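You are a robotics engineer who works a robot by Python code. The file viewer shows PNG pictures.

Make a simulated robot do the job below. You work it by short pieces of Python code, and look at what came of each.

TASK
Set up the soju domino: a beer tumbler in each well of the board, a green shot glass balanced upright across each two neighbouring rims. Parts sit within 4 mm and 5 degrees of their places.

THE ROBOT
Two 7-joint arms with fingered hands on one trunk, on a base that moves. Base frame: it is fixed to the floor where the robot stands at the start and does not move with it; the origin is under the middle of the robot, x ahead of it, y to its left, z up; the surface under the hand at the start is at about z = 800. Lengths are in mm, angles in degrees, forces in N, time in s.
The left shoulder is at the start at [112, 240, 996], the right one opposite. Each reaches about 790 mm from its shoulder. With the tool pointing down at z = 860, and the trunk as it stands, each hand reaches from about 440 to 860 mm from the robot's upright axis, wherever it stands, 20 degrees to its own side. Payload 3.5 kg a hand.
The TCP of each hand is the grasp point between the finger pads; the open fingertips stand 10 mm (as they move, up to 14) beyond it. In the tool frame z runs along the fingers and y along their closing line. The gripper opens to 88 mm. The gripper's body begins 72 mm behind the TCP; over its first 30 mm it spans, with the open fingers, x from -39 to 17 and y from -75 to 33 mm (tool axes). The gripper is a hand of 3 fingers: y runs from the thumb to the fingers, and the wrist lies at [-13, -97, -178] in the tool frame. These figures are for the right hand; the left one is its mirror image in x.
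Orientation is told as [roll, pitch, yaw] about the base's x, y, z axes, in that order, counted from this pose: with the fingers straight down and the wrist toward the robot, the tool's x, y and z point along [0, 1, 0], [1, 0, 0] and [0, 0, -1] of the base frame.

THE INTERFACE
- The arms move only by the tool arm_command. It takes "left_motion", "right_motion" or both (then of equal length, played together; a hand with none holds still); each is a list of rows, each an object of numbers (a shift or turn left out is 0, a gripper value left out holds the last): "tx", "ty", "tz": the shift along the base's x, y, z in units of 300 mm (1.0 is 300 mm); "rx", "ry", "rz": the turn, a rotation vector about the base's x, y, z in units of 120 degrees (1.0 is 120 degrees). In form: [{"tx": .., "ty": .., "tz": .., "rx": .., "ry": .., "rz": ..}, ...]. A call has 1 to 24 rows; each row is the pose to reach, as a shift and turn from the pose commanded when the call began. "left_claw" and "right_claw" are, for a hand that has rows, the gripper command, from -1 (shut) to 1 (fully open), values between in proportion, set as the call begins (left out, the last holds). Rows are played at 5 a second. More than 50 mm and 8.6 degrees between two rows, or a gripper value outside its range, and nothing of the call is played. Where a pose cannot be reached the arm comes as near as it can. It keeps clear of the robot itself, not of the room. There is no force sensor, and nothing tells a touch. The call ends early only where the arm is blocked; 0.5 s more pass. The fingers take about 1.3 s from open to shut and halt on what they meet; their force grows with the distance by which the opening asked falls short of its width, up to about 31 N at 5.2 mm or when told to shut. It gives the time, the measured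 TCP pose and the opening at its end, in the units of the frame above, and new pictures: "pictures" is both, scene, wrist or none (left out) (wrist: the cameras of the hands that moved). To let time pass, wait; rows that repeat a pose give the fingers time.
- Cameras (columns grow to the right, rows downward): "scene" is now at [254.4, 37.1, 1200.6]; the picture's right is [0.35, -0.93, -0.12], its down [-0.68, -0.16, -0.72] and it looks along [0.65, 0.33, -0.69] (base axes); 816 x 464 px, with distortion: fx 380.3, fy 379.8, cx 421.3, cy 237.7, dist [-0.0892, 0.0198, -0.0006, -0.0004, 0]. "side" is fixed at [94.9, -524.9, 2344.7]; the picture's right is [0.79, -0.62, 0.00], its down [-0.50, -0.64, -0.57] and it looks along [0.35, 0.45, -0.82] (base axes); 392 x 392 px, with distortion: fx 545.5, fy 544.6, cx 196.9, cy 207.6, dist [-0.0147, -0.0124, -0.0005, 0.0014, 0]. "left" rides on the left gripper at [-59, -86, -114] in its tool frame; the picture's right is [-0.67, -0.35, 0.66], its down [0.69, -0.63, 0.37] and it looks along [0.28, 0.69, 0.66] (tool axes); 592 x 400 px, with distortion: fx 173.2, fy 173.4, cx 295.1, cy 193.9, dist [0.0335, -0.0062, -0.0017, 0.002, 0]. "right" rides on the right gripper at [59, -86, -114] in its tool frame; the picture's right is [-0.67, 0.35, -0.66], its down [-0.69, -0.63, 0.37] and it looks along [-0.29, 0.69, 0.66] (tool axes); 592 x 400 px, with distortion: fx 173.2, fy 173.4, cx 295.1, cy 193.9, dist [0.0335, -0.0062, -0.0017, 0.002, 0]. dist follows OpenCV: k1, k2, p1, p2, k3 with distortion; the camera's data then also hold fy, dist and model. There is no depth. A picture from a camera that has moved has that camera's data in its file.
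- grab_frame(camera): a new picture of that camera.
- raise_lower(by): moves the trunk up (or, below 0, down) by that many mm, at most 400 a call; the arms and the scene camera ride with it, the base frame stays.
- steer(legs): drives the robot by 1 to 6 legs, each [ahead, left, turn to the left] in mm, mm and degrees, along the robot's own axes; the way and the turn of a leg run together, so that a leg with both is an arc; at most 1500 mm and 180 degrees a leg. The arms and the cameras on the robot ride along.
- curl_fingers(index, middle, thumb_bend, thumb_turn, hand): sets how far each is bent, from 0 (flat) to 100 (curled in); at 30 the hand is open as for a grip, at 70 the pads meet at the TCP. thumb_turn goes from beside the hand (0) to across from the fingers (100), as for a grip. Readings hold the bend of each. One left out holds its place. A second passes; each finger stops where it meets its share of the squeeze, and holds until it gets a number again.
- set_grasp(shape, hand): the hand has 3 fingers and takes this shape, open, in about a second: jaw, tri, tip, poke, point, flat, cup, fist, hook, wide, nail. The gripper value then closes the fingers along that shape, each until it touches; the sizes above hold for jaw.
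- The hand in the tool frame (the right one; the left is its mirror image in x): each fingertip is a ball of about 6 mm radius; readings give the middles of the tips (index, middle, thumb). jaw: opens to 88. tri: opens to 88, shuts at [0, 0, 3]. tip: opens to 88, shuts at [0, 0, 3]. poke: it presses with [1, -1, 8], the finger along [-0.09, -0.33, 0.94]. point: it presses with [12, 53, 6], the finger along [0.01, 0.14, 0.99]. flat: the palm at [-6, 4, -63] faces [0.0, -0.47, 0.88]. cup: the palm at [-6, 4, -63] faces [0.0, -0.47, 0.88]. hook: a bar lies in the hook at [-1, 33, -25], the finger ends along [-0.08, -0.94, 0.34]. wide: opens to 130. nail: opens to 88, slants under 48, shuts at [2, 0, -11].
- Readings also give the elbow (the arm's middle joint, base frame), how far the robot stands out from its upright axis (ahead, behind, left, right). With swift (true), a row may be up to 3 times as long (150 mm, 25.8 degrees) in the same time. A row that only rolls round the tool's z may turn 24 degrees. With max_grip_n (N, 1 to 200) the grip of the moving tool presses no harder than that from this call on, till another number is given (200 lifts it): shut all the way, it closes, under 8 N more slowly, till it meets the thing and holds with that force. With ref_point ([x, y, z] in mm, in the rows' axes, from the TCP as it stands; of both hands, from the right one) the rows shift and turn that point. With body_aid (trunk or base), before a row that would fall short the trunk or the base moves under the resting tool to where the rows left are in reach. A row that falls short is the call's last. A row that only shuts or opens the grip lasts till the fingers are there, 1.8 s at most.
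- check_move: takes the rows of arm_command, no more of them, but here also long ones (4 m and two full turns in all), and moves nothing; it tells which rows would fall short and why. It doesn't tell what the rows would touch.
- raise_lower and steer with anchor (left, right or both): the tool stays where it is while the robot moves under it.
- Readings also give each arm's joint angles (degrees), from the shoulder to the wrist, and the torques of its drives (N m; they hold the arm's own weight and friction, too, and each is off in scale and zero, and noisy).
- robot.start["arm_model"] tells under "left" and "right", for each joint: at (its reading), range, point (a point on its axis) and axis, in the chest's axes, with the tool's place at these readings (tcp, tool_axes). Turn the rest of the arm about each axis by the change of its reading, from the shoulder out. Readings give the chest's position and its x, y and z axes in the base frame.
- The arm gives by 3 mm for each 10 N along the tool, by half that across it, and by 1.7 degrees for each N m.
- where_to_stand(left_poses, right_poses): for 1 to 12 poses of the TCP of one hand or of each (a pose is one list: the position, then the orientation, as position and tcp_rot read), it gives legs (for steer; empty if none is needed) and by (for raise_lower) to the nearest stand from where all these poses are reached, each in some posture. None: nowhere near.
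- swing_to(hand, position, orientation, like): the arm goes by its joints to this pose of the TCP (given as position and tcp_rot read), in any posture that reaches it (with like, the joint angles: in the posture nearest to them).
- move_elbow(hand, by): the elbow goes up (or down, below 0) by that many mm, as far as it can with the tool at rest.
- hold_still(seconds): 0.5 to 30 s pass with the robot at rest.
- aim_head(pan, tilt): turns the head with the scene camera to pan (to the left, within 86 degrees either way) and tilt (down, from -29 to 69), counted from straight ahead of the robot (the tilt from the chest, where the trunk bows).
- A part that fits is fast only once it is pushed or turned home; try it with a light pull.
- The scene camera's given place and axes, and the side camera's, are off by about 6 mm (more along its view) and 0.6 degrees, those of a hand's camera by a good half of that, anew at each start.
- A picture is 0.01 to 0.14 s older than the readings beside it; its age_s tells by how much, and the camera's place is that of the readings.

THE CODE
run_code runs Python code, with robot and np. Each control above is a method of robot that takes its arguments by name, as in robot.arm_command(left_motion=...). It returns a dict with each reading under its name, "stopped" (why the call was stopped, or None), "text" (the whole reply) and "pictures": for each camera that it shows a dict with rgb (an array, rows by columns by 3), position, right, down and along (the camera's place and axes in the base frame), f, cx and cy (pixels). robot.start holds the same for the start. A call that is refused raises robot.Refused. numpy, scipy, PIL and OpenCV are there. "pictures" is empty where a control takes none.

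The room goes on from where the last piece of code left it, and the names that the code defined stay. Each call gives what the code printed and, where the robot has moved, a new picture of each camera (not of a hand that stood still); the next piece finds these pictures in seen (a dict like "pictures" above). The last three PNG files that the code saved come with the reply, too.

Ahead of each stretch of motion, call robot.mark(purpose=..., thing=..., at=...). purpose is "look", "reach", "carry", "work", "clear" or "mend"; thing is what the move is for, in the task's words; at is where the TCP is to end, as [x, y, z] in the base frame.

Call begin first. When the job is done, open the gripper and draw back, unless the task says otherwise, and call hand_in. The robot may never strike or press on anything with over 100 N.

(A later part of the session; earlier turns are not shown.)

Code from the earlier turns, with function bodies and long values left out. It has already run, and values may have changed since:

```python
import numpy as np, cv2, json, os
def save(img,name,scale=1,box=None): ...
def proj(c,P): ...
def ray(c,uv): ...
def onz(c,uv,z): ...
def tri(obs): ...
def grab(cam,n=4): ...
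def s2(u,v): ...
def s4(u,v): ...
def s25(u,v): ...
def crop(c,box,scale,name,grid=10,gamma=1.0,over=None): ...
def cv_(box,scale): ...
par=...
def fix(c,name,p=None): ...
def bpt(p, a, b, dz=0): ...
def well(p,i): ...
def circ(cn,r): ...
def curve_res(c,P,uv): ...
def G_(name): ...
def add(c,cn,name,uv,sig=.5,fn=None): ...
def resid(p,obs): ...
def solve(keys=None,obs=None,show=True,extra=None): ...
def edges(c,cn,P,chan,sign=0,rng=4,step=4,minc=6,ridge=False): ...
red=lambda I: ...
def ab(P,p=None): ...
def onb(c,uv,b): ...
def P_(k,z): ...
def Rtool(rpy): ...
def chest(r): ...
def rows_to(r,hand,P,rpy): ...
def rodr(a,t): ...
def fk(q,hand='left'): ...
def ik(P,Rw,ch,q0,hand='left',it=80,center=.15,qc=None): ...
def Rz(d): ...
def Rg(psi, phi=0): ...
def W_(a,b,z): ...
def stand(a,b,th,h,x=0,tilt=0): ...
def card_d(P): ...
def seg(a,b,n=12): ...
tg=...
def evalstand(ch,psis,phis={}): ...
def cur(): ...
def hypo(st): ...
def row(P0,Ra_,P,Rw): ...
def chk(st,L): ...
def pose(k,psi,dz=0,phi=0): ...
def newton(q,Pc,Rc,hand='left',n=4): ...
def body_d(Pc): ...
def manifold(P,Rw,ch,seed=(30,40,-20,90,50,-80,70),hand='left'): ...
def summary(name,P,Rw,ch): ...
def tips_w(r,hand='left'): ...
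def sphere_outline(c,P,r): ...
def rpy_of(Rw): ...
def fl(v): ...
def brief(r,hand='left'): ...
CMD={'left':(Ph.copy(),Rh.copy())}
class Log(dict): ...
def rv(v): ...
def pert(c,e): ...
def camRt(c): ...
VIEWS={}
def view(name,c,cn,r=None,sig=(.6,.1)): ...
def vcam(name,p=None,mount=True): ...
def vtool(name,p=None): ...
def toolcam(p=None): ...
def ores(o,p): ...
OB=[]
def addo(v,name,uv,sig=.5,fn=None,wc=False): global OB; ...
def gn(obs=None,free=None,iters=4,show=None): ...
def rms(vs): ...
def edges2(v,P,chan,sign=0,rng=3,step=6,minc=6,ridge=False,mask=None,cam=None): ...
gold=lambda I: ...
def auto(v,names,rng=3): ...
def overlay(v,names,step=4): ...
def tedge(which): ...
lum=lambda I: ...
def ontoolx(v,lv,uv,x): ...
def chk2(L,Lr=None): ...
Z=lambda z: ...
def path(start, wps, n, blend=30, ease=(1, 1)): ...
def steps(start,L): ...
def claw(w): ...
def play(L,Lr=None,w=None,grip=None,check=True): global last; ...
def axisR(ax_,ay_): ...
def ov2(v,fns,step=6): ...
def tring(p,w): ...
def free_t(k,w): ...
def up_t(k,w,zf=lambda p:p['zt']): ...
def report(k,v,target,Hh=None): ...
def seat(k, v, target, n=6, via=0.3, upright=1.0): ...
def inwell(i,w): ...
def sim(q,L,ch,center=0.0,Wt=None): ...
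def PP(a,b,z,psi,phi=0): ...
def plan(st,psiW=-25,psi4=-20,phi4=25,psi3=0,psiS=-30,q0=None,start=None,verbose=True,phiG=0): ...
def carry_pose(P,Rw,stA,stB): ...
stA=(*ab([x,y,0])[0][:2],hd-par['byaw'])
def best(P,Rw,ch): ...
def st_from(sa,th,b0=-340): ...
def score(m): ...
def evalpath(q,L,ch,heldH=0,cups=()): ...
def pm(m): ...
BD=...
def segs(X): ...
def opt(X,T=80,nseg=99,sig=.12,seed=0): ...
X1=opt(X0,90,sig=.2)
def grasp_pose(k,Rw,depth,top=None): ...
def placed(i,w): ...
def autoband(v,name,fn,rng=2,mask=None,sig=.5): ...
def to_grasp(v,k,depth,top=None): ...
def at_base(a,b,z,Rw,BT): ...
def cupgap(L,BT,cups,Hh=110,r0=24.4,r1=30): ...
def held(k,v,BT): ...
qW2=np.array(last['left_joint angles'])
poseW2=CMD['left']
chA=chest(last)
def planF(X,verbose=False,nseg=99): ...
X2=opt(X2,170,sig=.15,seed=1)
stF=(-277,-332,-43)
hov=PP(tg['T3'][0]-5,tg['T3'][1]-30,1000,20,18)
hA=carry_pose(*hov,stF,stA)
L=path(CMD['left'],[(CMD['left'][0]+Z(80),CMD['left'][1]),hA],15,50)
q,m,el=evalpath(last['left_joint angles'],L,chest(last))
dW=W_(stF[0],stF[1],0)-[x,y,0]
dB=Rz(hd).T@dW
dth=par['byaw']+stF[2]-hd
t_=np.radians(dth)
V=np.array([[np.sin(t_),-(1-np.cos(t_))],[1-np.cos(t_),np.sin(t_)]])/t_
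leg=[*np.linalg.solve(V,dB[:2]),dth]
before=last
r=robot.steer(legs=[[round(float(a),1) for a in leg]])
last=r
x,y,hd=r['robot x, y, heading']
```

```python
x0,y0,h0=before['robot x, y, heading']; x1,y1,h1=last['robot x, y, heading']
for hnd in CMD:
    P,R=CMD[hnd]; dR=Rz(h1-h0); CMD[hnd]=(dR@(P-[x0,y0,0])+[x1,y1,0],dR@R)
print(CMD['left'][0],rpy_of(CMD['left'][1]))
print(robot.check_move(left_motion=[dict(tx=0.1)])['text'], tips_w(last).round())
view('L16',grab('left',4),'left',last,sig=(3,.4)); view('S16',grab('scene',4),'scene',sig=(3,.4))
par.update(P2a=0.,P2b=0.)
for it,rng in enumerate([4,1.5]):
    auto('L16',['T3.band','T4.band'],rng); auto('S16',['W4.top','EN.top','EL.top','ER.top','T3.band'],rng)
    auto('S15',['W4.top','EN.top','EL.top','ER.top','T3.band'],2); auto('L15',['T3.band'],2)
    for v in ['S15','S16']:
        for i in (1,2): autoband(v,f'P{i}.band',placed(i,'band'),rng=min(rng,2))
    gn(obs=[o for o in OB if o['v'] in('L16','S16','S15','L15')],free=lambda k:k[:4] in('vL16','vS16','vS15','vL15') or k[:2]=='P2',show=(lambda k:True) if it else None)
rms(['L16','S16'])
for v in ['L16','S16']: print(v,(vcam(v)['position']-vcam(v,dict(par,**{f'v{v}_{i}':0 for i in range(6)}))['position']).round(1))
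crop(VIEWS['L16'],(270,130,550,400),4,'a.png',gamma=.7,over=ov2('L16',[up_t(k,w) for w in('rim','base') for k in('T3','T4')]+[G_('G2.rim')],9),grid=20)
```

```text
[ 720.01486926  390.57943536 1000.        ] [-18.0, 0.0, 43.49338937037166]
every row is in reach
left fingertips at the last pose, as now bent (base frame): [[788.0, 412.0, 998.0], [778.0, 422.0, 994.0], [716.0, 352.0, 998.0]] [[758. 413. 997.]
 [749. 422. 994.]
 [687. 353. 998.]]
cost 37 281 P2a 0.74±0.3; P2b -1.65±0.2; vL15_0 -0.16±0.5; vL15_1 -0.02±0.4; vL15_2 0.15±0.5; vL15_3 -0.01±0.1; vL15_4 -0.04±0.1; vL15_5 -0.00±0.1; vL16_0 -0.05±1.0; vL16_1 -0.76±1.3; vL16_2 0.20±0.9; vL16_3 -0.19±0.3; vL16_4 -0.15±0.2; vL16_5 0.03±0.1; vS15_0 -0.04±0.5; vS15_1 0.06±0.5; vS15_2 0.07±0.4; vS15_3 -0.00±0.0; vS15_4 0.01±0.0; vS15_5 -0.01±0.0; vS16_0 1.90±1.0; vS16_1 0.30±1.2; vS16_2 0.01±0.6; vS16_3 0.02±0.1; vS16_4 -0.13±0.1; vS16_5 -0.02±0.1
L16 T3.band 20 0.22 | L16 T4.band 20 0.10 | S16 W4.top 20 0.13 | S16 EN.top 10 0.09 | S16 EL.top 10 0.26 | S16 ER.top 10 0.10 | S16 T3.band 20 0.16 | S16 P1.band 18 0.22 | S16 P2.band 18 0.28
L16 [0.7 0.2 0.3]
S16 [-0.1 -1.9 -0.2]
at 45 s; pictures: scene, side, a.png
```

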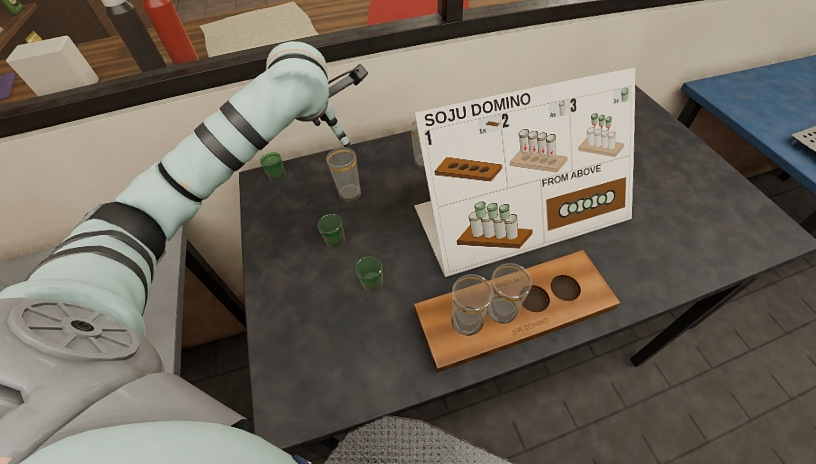

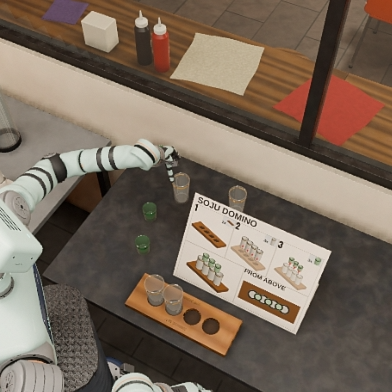

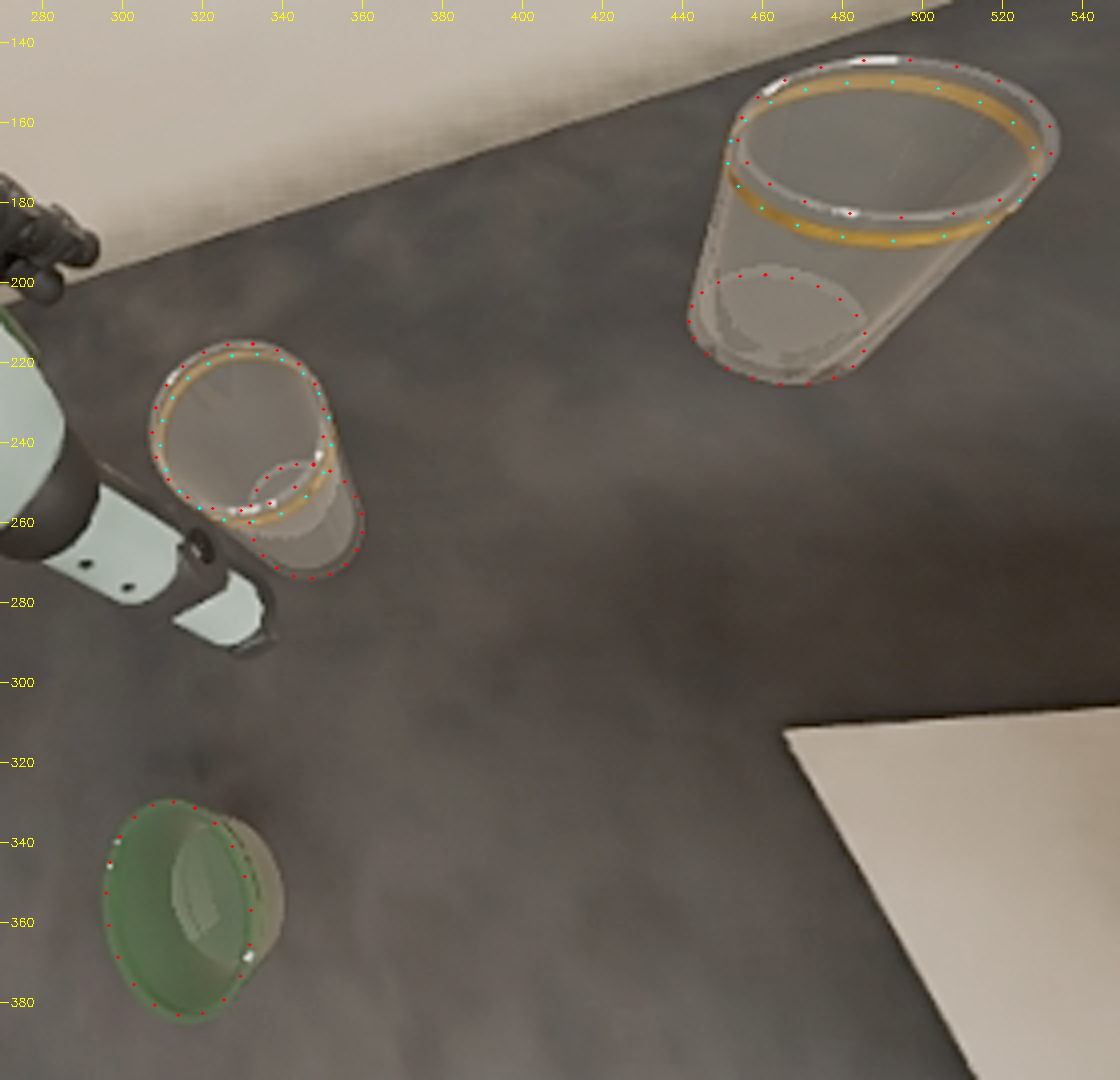

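```python
import re,ast
def cmd_from_check():
    acc=[]
    for k in range(6):
        d=np.array([k/6,k/6,k/6])+[0,0,2]
        t=robot.check_move(left_motion=[dict(tx=d[0]/300,ty=d[1]/300,tz=d[2]/300)])['text']
        acc.append(np.array(ast.literal_eval(t[t.index('[['):]))-d)
    return np.mean(acc,0)
tw=cmd_from_check(); tl=np.array(last['left_fingertips']); print(tw)
v_=tw[:2].mean(0)-tw[2]; Rn=Rg(20,18); v0=Rn@(tl[:2].mean(0)-tl[2]); dy=np.degrees(np.arctan2(v_[1],v_[0])-np.arctan2(v0[1],v0[0])); print('yaw diff',dy)
Rn=Rz(-.15)@Rn; CMD['left']=((tw-tl@Rn.T).mean(0),Rn); print(CMD['left'][0],last['left_position'])
CMD['right']=(np.array(last['right_position']),Rtool(last['right_tcp_rot']))
R3=Rg(20,18)
P,R=vtool('L16'); Pg3=CMD['left'][0]+grasp_pose('T3',R3,12.5)-P
L=path(CMD['left'],[(Pg3+Z(50),R3),(Pg3,R3)],9,20); q,m,el=evalpath(last['left_joint angles'],L,chest(last)); print(steps(CMD['left'],L),q.round(),pm(m))
robot.mark(purpose='reach',thing='beer tumbler',at=fl(Pg3))
r=play(L)
view('L17',grab('left',4),'left',r,sig=(1,.15))
crop(VIEWS['L17'],(240,160,380,310),7,'a.png',gamma=.7,over=ov2('L17',[up_t('T3',w) for w in('rim','band','base')],9))
```

```text
[[757.58333333 412.08333333 998.41666667]
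 [748.41666667 421.91666667 994.08333333]
 [686.25       352.08333333 998.08333333]]
yaw diff -0.21423807770371953
[720.39349092 384.86808314 999.73477996] [721.3, 385.2, 999.1]
(np.float64(16.133530763691756), np.float64(0.041329945006878595)) [ 30.  50. -21.  84.  46. -88. 116.] mg=48 j=7 j4=69 j2=49 err=0 elz=1060 card=105 body=130 hand=65 wall=146 cup=999
t 46.9 stopped None | [750.1, 393.4, 900.2] [-17.9, 0.1, 43.2] w 80.7 q [29.4, 50.1, -20.0, 85.1, 45.9, -88.1, 115.3] elbow [-489.2  105.2 1058.8] chest [63.5, 166.5, 1223.7] tips [[-4.5, 45.9, 3.3], [8.7, 45.5, 2.7], [0.0, -47.2, 1.7]]
  err [-0.5  0.4 -1.4] [ 0.    0.14 -0.23] step
at 47 s; pictures: scene, left, side, a.png
```

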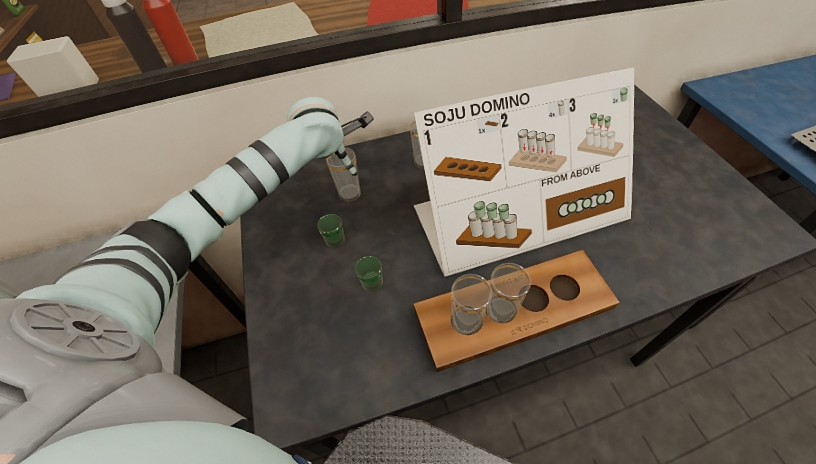

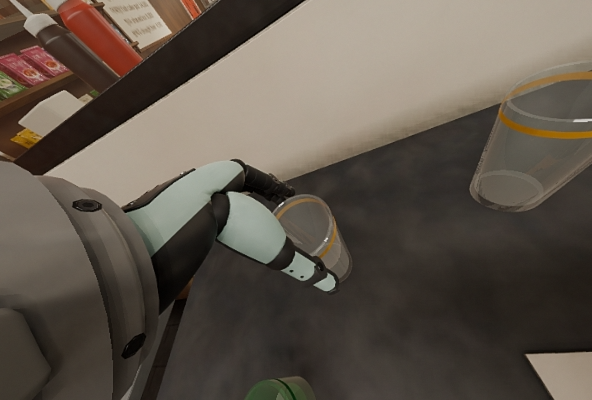

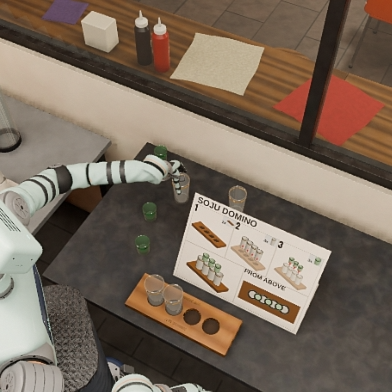

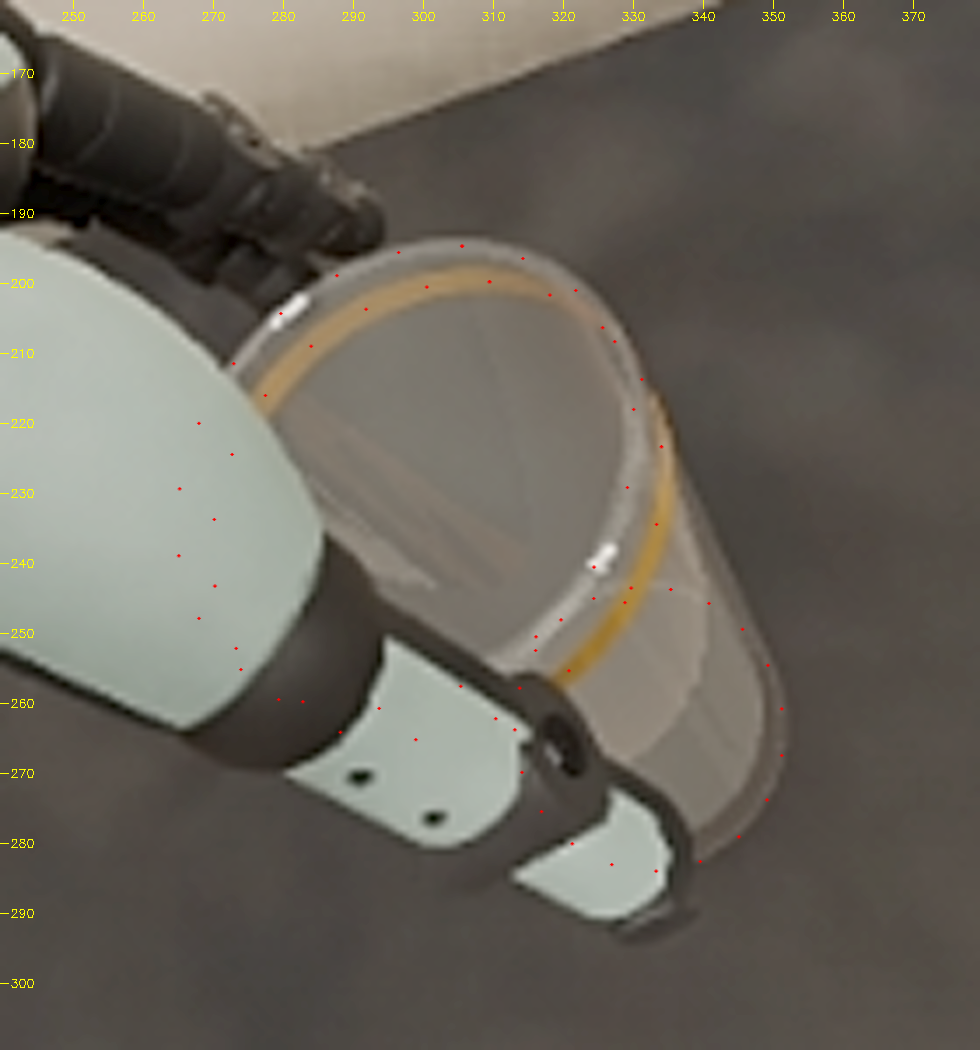

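```python
E=cv_((240,160),7)
addo('L17','T3.band',E([265,398,310,345,365,307,425,286,490,279,545,287,664,445,660,525,628,605,570,672]),.5,up_t('T3','band'))
addo('L17','T3.rim',E([238,358,289,311,337,275,398,250,462,243,525,257,577,288,617,340,636,410,630,490,601,558,520,650]),.6,up_t('T3','rim'))
addo('L17','T3.base',E([775,668,787,715,784,760,768,803,738,840,702,862]),.6,up_t('T3','base'))
auto('L17',['T4.band'],2)
gn(obs=[o for o in OB if o['v']=='L17'],free=lambda k:k[:4]=='vL17'); rms(['L17'])
def close_on(v,k,depth):
    Pn=to_grasp(v,k,depth); d=Pn-CMD['left'][0]; print('offset',d.round(1))
    assert np.linalg.norm(d[:2])<4
    Pn[2]=CMD['left'][0][2]
    if np.linalg.norm(d[:2])<.9: return play([CMD['left']],w=0,grip=7.5,check=False)
    return play([(Pn,CMD['left'][1])]*5,w=0,grip=7.5,check=False)
P,R=vtool('L17'); BT=(np.array([par['T3x'],par['T3y'],par['zt']])-P)@R; print('base in tool',BT.round(1))
r=close_on('L17','T3',12.5)
view('L18',grab('left',4),'left',r,sig=(1,.15))
crop(VIEWS['L18'],(240,160,380,310),6,'a.png',gamma=.7,over=ov2('L17',[up_t('T3',w) for w in('rim','band','base')],9))
Rp=Rg(-20,18)
wps=[(CMD['left'][0]+Z(80),R3),at_base(-205,178,895,Rg(-18,18),BT),at_base(-85,85,935,Rp,BT),at_base(52,5,965,Rp,BT),at_base(38.5,0,837,Rp,BT)]
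L=path(CMD['left'],wps,24,45); print(steps(CMD['left'],L)); q,m,el=evalpath(last['left_joint angles'],L,chest(last),100,[(-94,0,925),(-31,0,925)]); print(q.round(),el,pm(m))
print(cupgap(L[:-5],BT,[(-93.4,0,925.5,30),(-30.8,-1.6,925.5,30)]),cupgap(L,BT,[(*tg['G2'][:2],856,24),(*tg['G1'][:2],856,24),(*tg['T4'][:2],911,30)]))
print(ab(np.array([P+R@BT for P,R in L]))); print(chk2(L)[:300])
```

```text
L17 T3.band 10 0.26 | L17 T3.rim 12 0.18 | L17 T3.base 6 0.31 | L17 T4.band 11 0.17
base in tool [31.3 -1.3 95.9]
offset [ 0.5 -0.3 -0. ]
t 48.6 stopped None | [750.9, 392.9, 901.8] [-17.9, 0.1, 43.2] w 61.1 q [29.4, 50.2, -20.0, 85.2, 45.9, -88.2, 115.3] elbow [-489.2  105.2 1058.8] chest [63.2, 166.2, 1223.7] tips [[-4.4, 41.4, 4.5], [9.4, 33.0, 4.2], [-1.0, -31.7, 2.4]]
  err [ 0.3 -0.1  0.2] [ 0.    0.14 -0.23] step 
(np.float64(41.53098844488664), np.float64(7.729875335681342))
[  52.   23.  -59.  108.   55. -118.  143.] [-302.   73. 1050.] mg=19 j=7 j4=25 j2=44 err=0 elz=1050 card=105 body=82 hand=29 wall=146 cup=96
20.6 36.1
[[-218.6  381.1  802.6]
 [-218.6  381.1  810.4]
 [-218.6  381.1  826.2]
 [-218.5  380.5  849.8]
 [-217.9  370.5  872.1]
 [-216.   342.7  883.4]
 [-213.3  302.1  886.3]
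 [-210.5  260.8  889.2]
 [-207.7  219.5  892.1]
 [-197.3  182.7  897. ]
 [-173.4  153.6  905.5]
 [-141.7  129.   916.1]
 [-109.9  104.4  926.6]
 [ -76.9   81.3  936.1]
 [ -42.3   60.   944.4]
 [  -7.    39.5  952.1]
 [  26.7   19.6  957.9]
 [  45.1    7.2  945.6]
 [  46.8    3.1  915.6]
 [  43.5    1.9  884.6]
 [  41.     0.9  861.1]
 [  39.4    0.3  845.9]
 [  38.7    0.1  838.6]
 [  38.5   -0.   837. ]]
every row is in reach
left fingertips at the last pose, as now bent (base frame): [[545.0, 1.0, 935.0], [536.0, 15.0, 931.0], [471.0, 2.0, 935.0]]
at 49 s; pictures: scene, left, side, a.png
```

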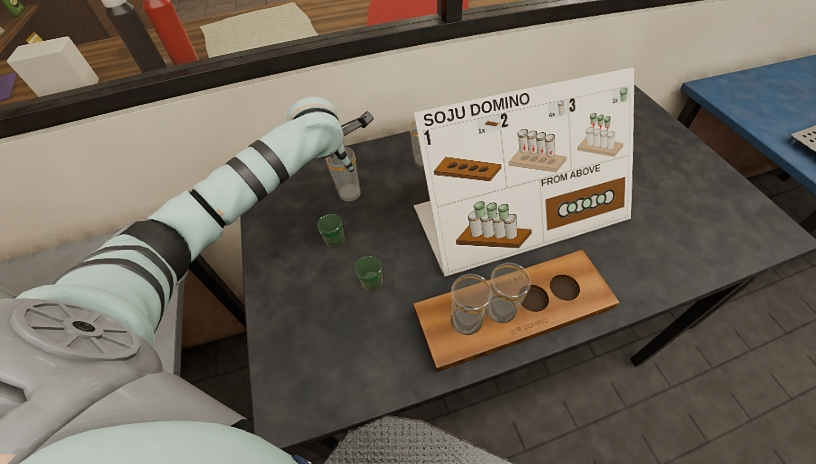

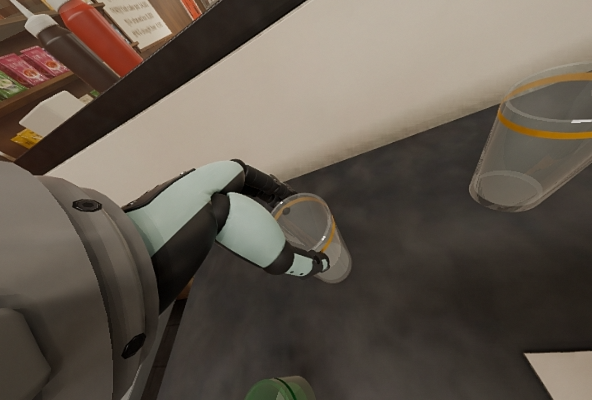

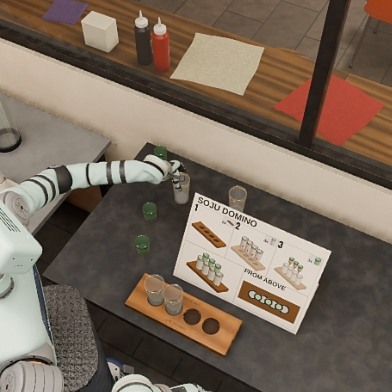

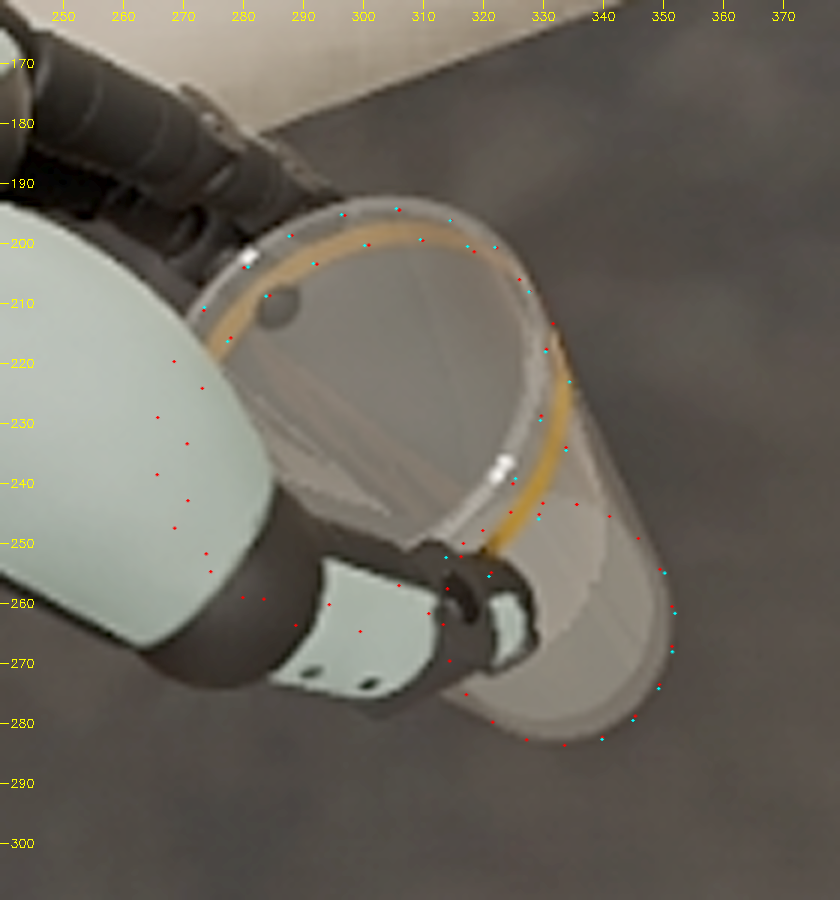

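```python
print(last['left_bend'])
r=play([CMD['left']],w=0,grip=12,check=False); print(r['left_bend'])
view('L19',grab('left',4),'left',r,sig=(1,.15))
crop(VIEWS['L19'],(240,160,380,310),6,'a.png',gamma=.6,over=[(proj(vcam('L17'),up_t('T3',w)(par))[::9],(255,0,0)) for w in('rim','band','base')])
```

```text
[37.0, 45.0, 45.0, 99.0]
t 49.1 stopped None | [751.0, 392.9, 901.6] [-17.9, 0.1, 43.2] w 61.0 q [29.4, 50.1, -20.0, 85.2, 45.9, -88.2, 115.3] elbow [-489.2  105.2 1058.8] chest [63.3, 166.3, 1223.7] tips [[-4.7, 38.2, 5.7], [9.5, 33.1, 2.5], [-1.4, -32.1, 3.3]]
  err [ 0.4 -0.1  0. ] [ 0.    0.14 -0.23] step 
[38.0, 45.0, 46.0, 99.0]
at 49 s; pictures: scene, side, a.png
```

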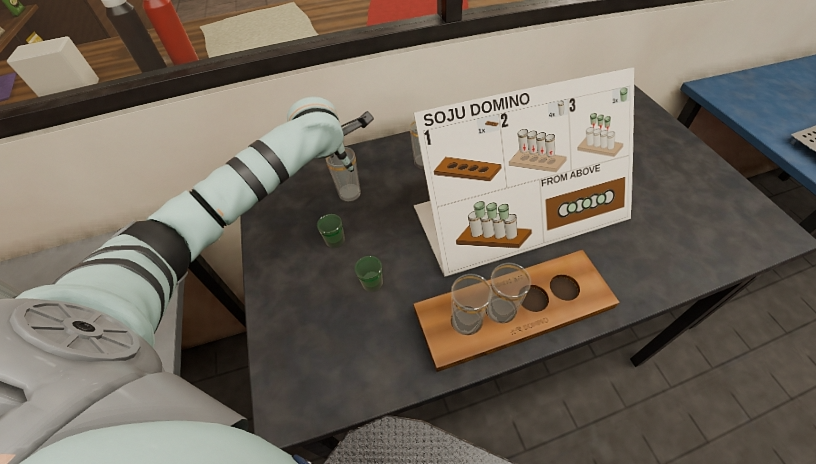

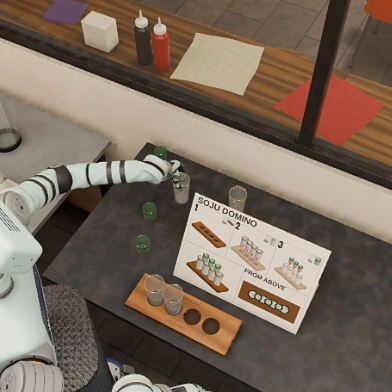

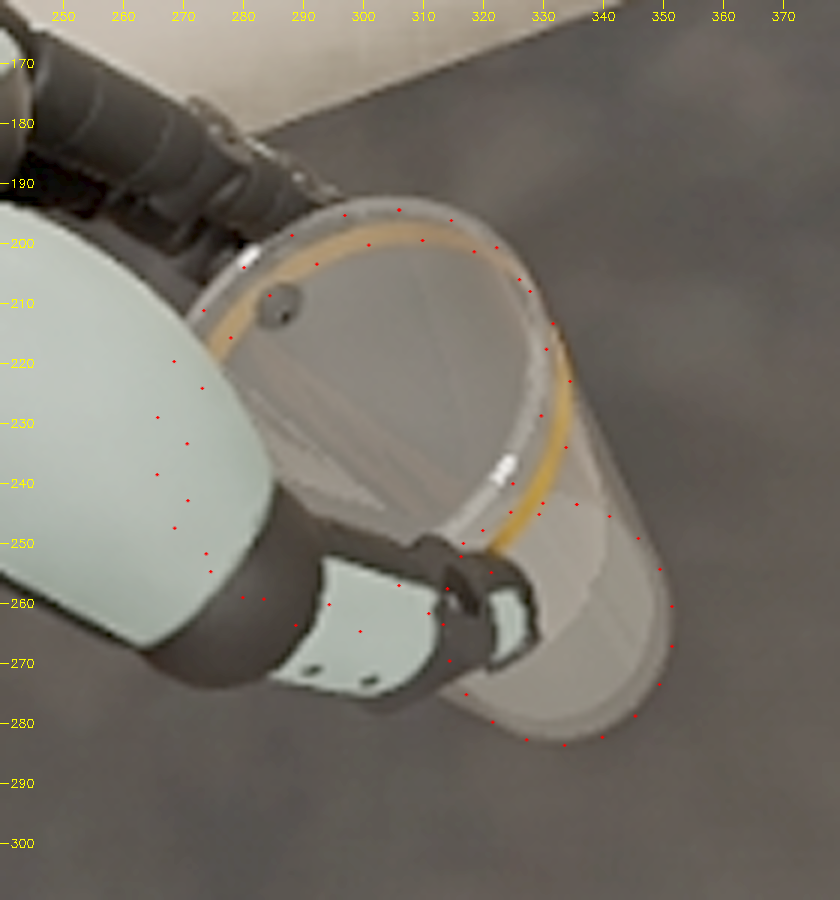

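```python
robot.mark(purpose='carry',thing='beer tumbler',at=fl(at_base(31.5,0,815,Rp,BT)[0]))
r=play(L)
view('L20',grab('left',5),'left',r,sig=(1,.15)); view('S20',grab('scene',4),'scene',sig=(1,.12))
held('H3','L20',BT)
crop(VIEWS['L20'],(235,175,395,335),8,'a.png',gamma=.8,over=ov2('L20',[free_t('H3',w) for w in('band','base')],15))
crop(VIEWS['S20'],(480,225,600,335),9,'b.png',gamma=.8,over=ov2('S20',[free_t('H3',w) for w in('band','base')],20))
```

```text
t 54.8 stopped None | [504.4, 5.7, 938.1] [-18.1, 0.1, 3.6] w 58.3 q [52.7, 23.2, -59.5, 108.6, 55.4, -118.7, 144.5] elbow [-304.4   76.3 1051.5] chest [63.3, 166.2, 1224.1] tips [[-4.7, 37.5, 6.0], [8.8, 34.5, 3.1], [-0.1, -30.9, 3.8]]
  err [0.9 0.9 0.2] [-0.11  0.09  0.17] step
at 55 s; pictures: scene, left, side, a.png, b.png
```

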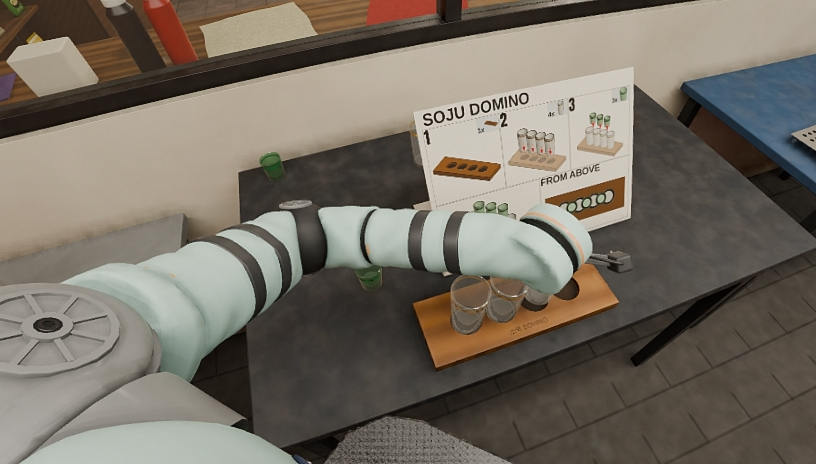

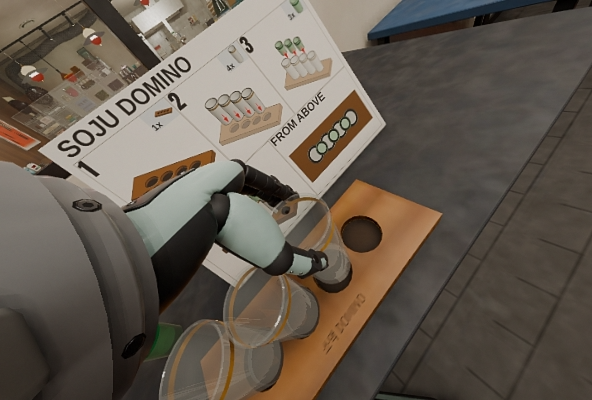

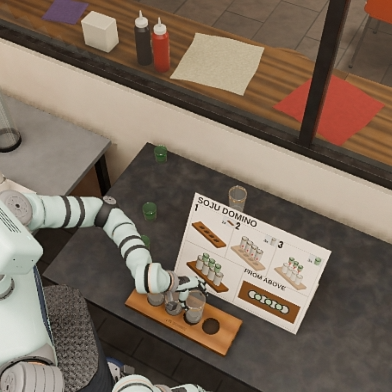

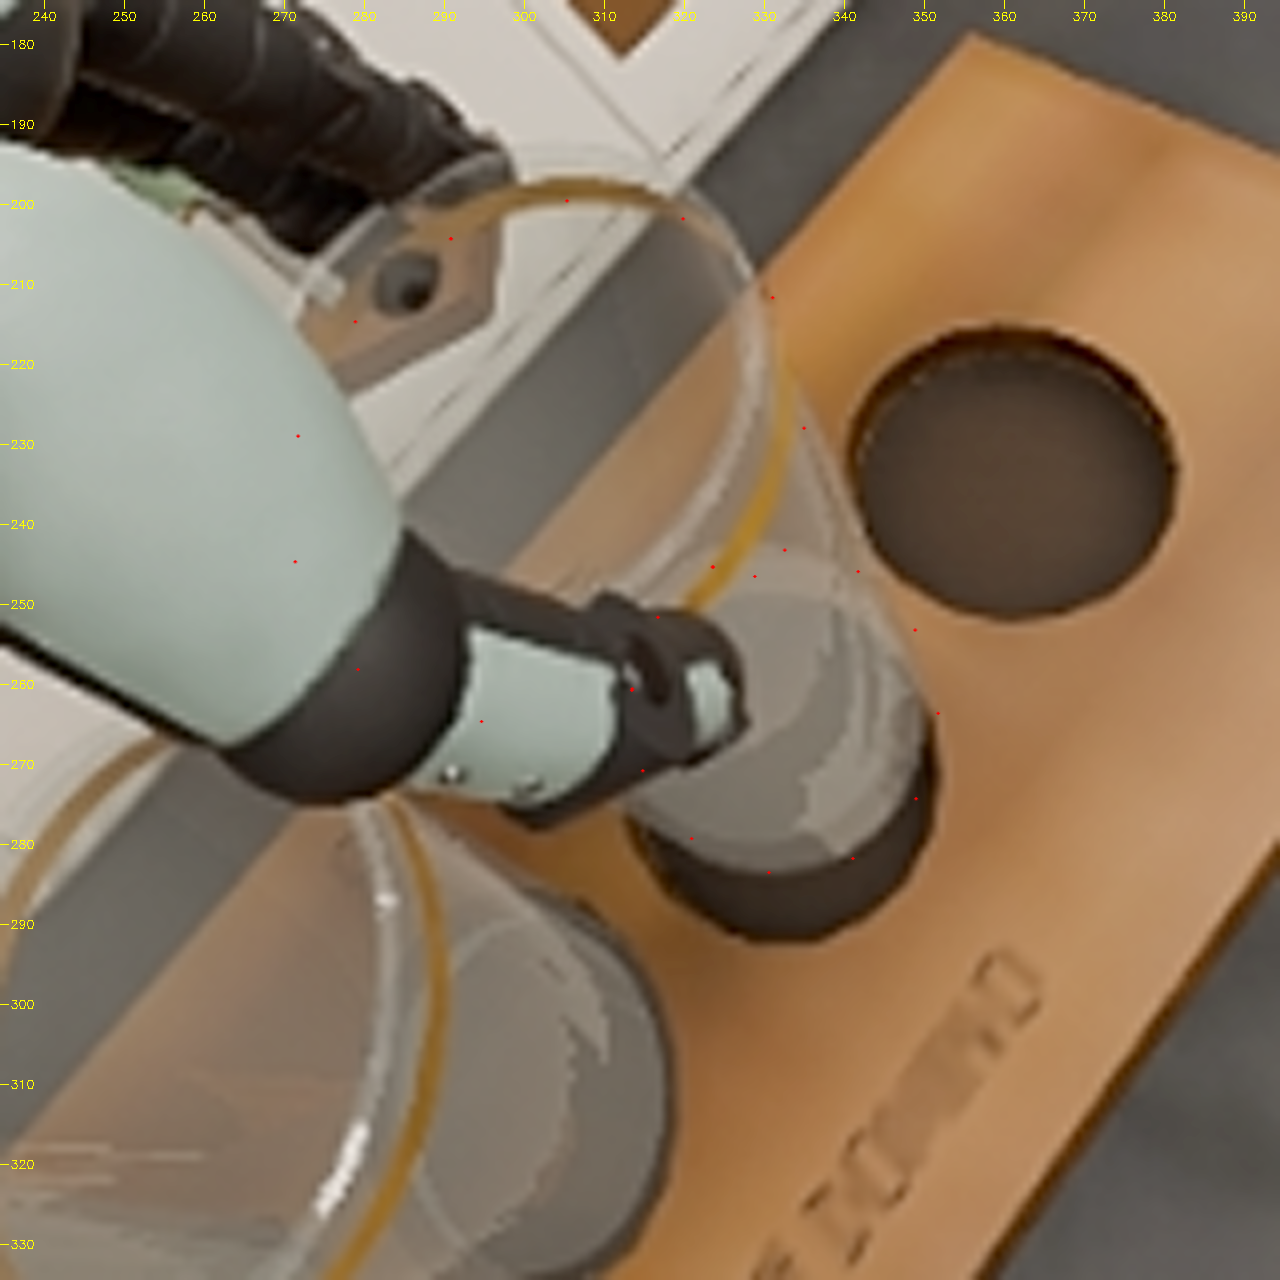

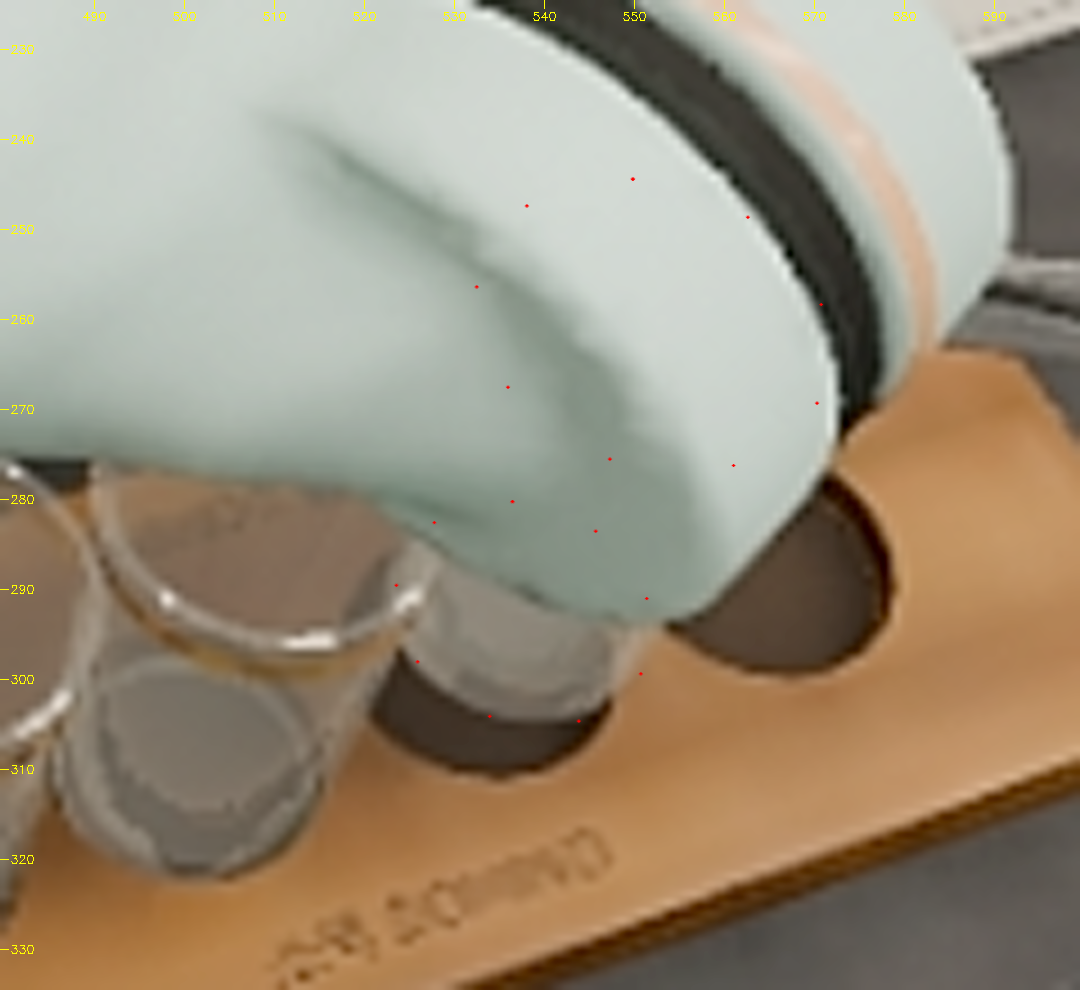

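```python
E=cv_((235,175),8); Fb=cv_((480,225),9)
addo('L20','H3.band',E([435,232,500,200,570,186,630,194,675,213,785,400,777,470,750,535,700,598]),.5,free_t('H3','band'))
addo('L20','H3.rim',E([345,240,400,200,470,163,755,350,745,425,705,500,650,562]),.7,free_t('H3','rim'))
addo('L20','H3.base',E([645,810,700,852,760,873,820,868,875,838,912,785,924,730]),.5,free_t('H3','base'))
addo('S20','H3.base',Fb([415,660,450,697,500,718,550,721,595,707]),.5,free_t('H3','base'))
addo('L20','P2.band',E([150,752,75,810,20,890,400,820,430,900,438,990,428,1090,390,1190,340,1265]),.5,placed(2,'band'))
addo('L20','W3.top',E([630,830,665,892,720,930,785,944,850,930,905,885,935,820,938,760]),.5); addo('S20','W3.top',Fb([372,715,410,752,460,773,510,777,560,762,600,728]),.5)
addo('S20','W4.top',Fb([680,640,730,668,790,678,850,660,888,615,888,545,850,490]),.5)
for it,rng in enumerate([3,1.5]):
    auto('L20',['W4.top','EN.top','ER.top'],rng); auto('S20',['EN.top','EL.top','ER.top'],rng)
    gn(iters=3,show=(lambda k:k[0]=='P' or k[:2]=='H3' or k[:4] in('vL20','vS20','left') or k in('dw','zt','bz','bx','by')) if it else None)
rms(['L20','S20']); report('H3','L20',well(par,3))
tgt=bpt(par,31.5+.3,0,-9.7)
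L=seat('H3','L20',tgt,n=8,via=.2); print([ (p-L[-1][0]).round(1).tolist() for p,_ in L])
```

```text
cost 473 3227 H3ax 0.65±0.3; H3ay 1.19±0.3; H3x 502.71±0.7; H3y 6.51±0.6; H3z 837.54±1.0; P1a 1.10±0.2; P1b -0.17±0.3; P2a 0.89±0.3; P2b -1.29±0.3; bx 487.00±0.6; by 40.15±0.4; bz 824.42±0.6; dw 9.22±0.3; left0 -1.50±0.3; left1 0.67±0.3; left2 1.58±0.5; left3 0.27±0.1; left4 0.23±0.1; left5 -0.02±0.1; vL20_0 0.28±0.5; vL20_1 -0.01±0.5; vL20_2 -0.24±0.5; vL20_3 0.02±0.1; vL20_4 -0.01±0.1; vL20_5 -0.06±0.1; vS20_0 0.11±0.8; vS20_1 0.04±0.8; vS20_2 0.21±0.8; vS20_3 -0.01±0.1; vS20_4 0.00±0.1; vS20_5 -0.02±0.1; zt 800.46±0.6
L20 H3.band 9 0.28 | L20 H3.rim 7 0.37 | L20 H3.base 7 0.28 | S20 H3.base 5 0.17 | L20 P2.band 9 0.29 | L20 W3.top 8 0.18 | S20 W3.top 6 0.16 | S20 W4.top 7 0.10 | L20 W4.top 20 0.20 | L20 EN.top 7 0.11 | L20 ER.top 10 0.11 | S20 EN.top 10 0.08 | S20 EL.top 10 0.16 | S20 ER.top 8 0.23
tool [503.6   5.  938. ] base [502.7   6.5 837.5] in tool [32.8 -0.6 95. ] top in tool [-2.8  1.4 -9. ] lean 0.65 1.19 target-base [ -3.2   4.7 -13.1] sig [np.float64(0.7), np.float64(0.6), np.float64(1.0), np.float64(0.3), np.float64(0.3)]
[[4.6, -5.0, 22.3], [2.6, -2.8, 20.6], [0.4, -0.4, 17.8], [0.0, 0.0, 13.5], [0.0, 0.0, 8.9], [0.0, 0.0, 4.3], [0.0, 0.0, 0.9], [0.0, 0.0, 0.0]]
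at 55 s; pictures: none, as the robot has not moved
```

```python
r=play(L)
view('L21',grab('left',5),'left',r,sig=(1,.15)); view('S21',grab('scene',4),'scene',sig=(1,.12))
crop(VIEWS['L21'],(215,175,375,335),7,'a.png',gamma=.8,over=ov2('L21',[G_('W3.top'),inwell(3,'rim'),inwell(3,'band'),placed(2,'band')],9))
crop(VIEWS['S21'],(440,250,590,345),7,'b.png',gamma=.8,over=ov2('S21',[G_('W3.top'),placed(2,'band'),placed(1,'band')],15))
```

```text
t 56.7 stopped None | [498.1, 9.6, 915.3] [-18.5, -1.0, 3.5] w 58.6 q [50.9, 24.1, -62.9, 108.8, 50.0, -115.0, 145.0] elbow [-313.5   77.3 1043.8] chest [63.1, 166.3, 1224.6] tips [[-4.7, 37.5, 6.0], [8.8, 34.5, 3.1], [-0.1, -30.9, 3.8]]
  err [-0.2 -0.8  0.3] [0.21 0.16 0.06] step
at 57 s; pictures: scene, left, side, a.png, b.png
```

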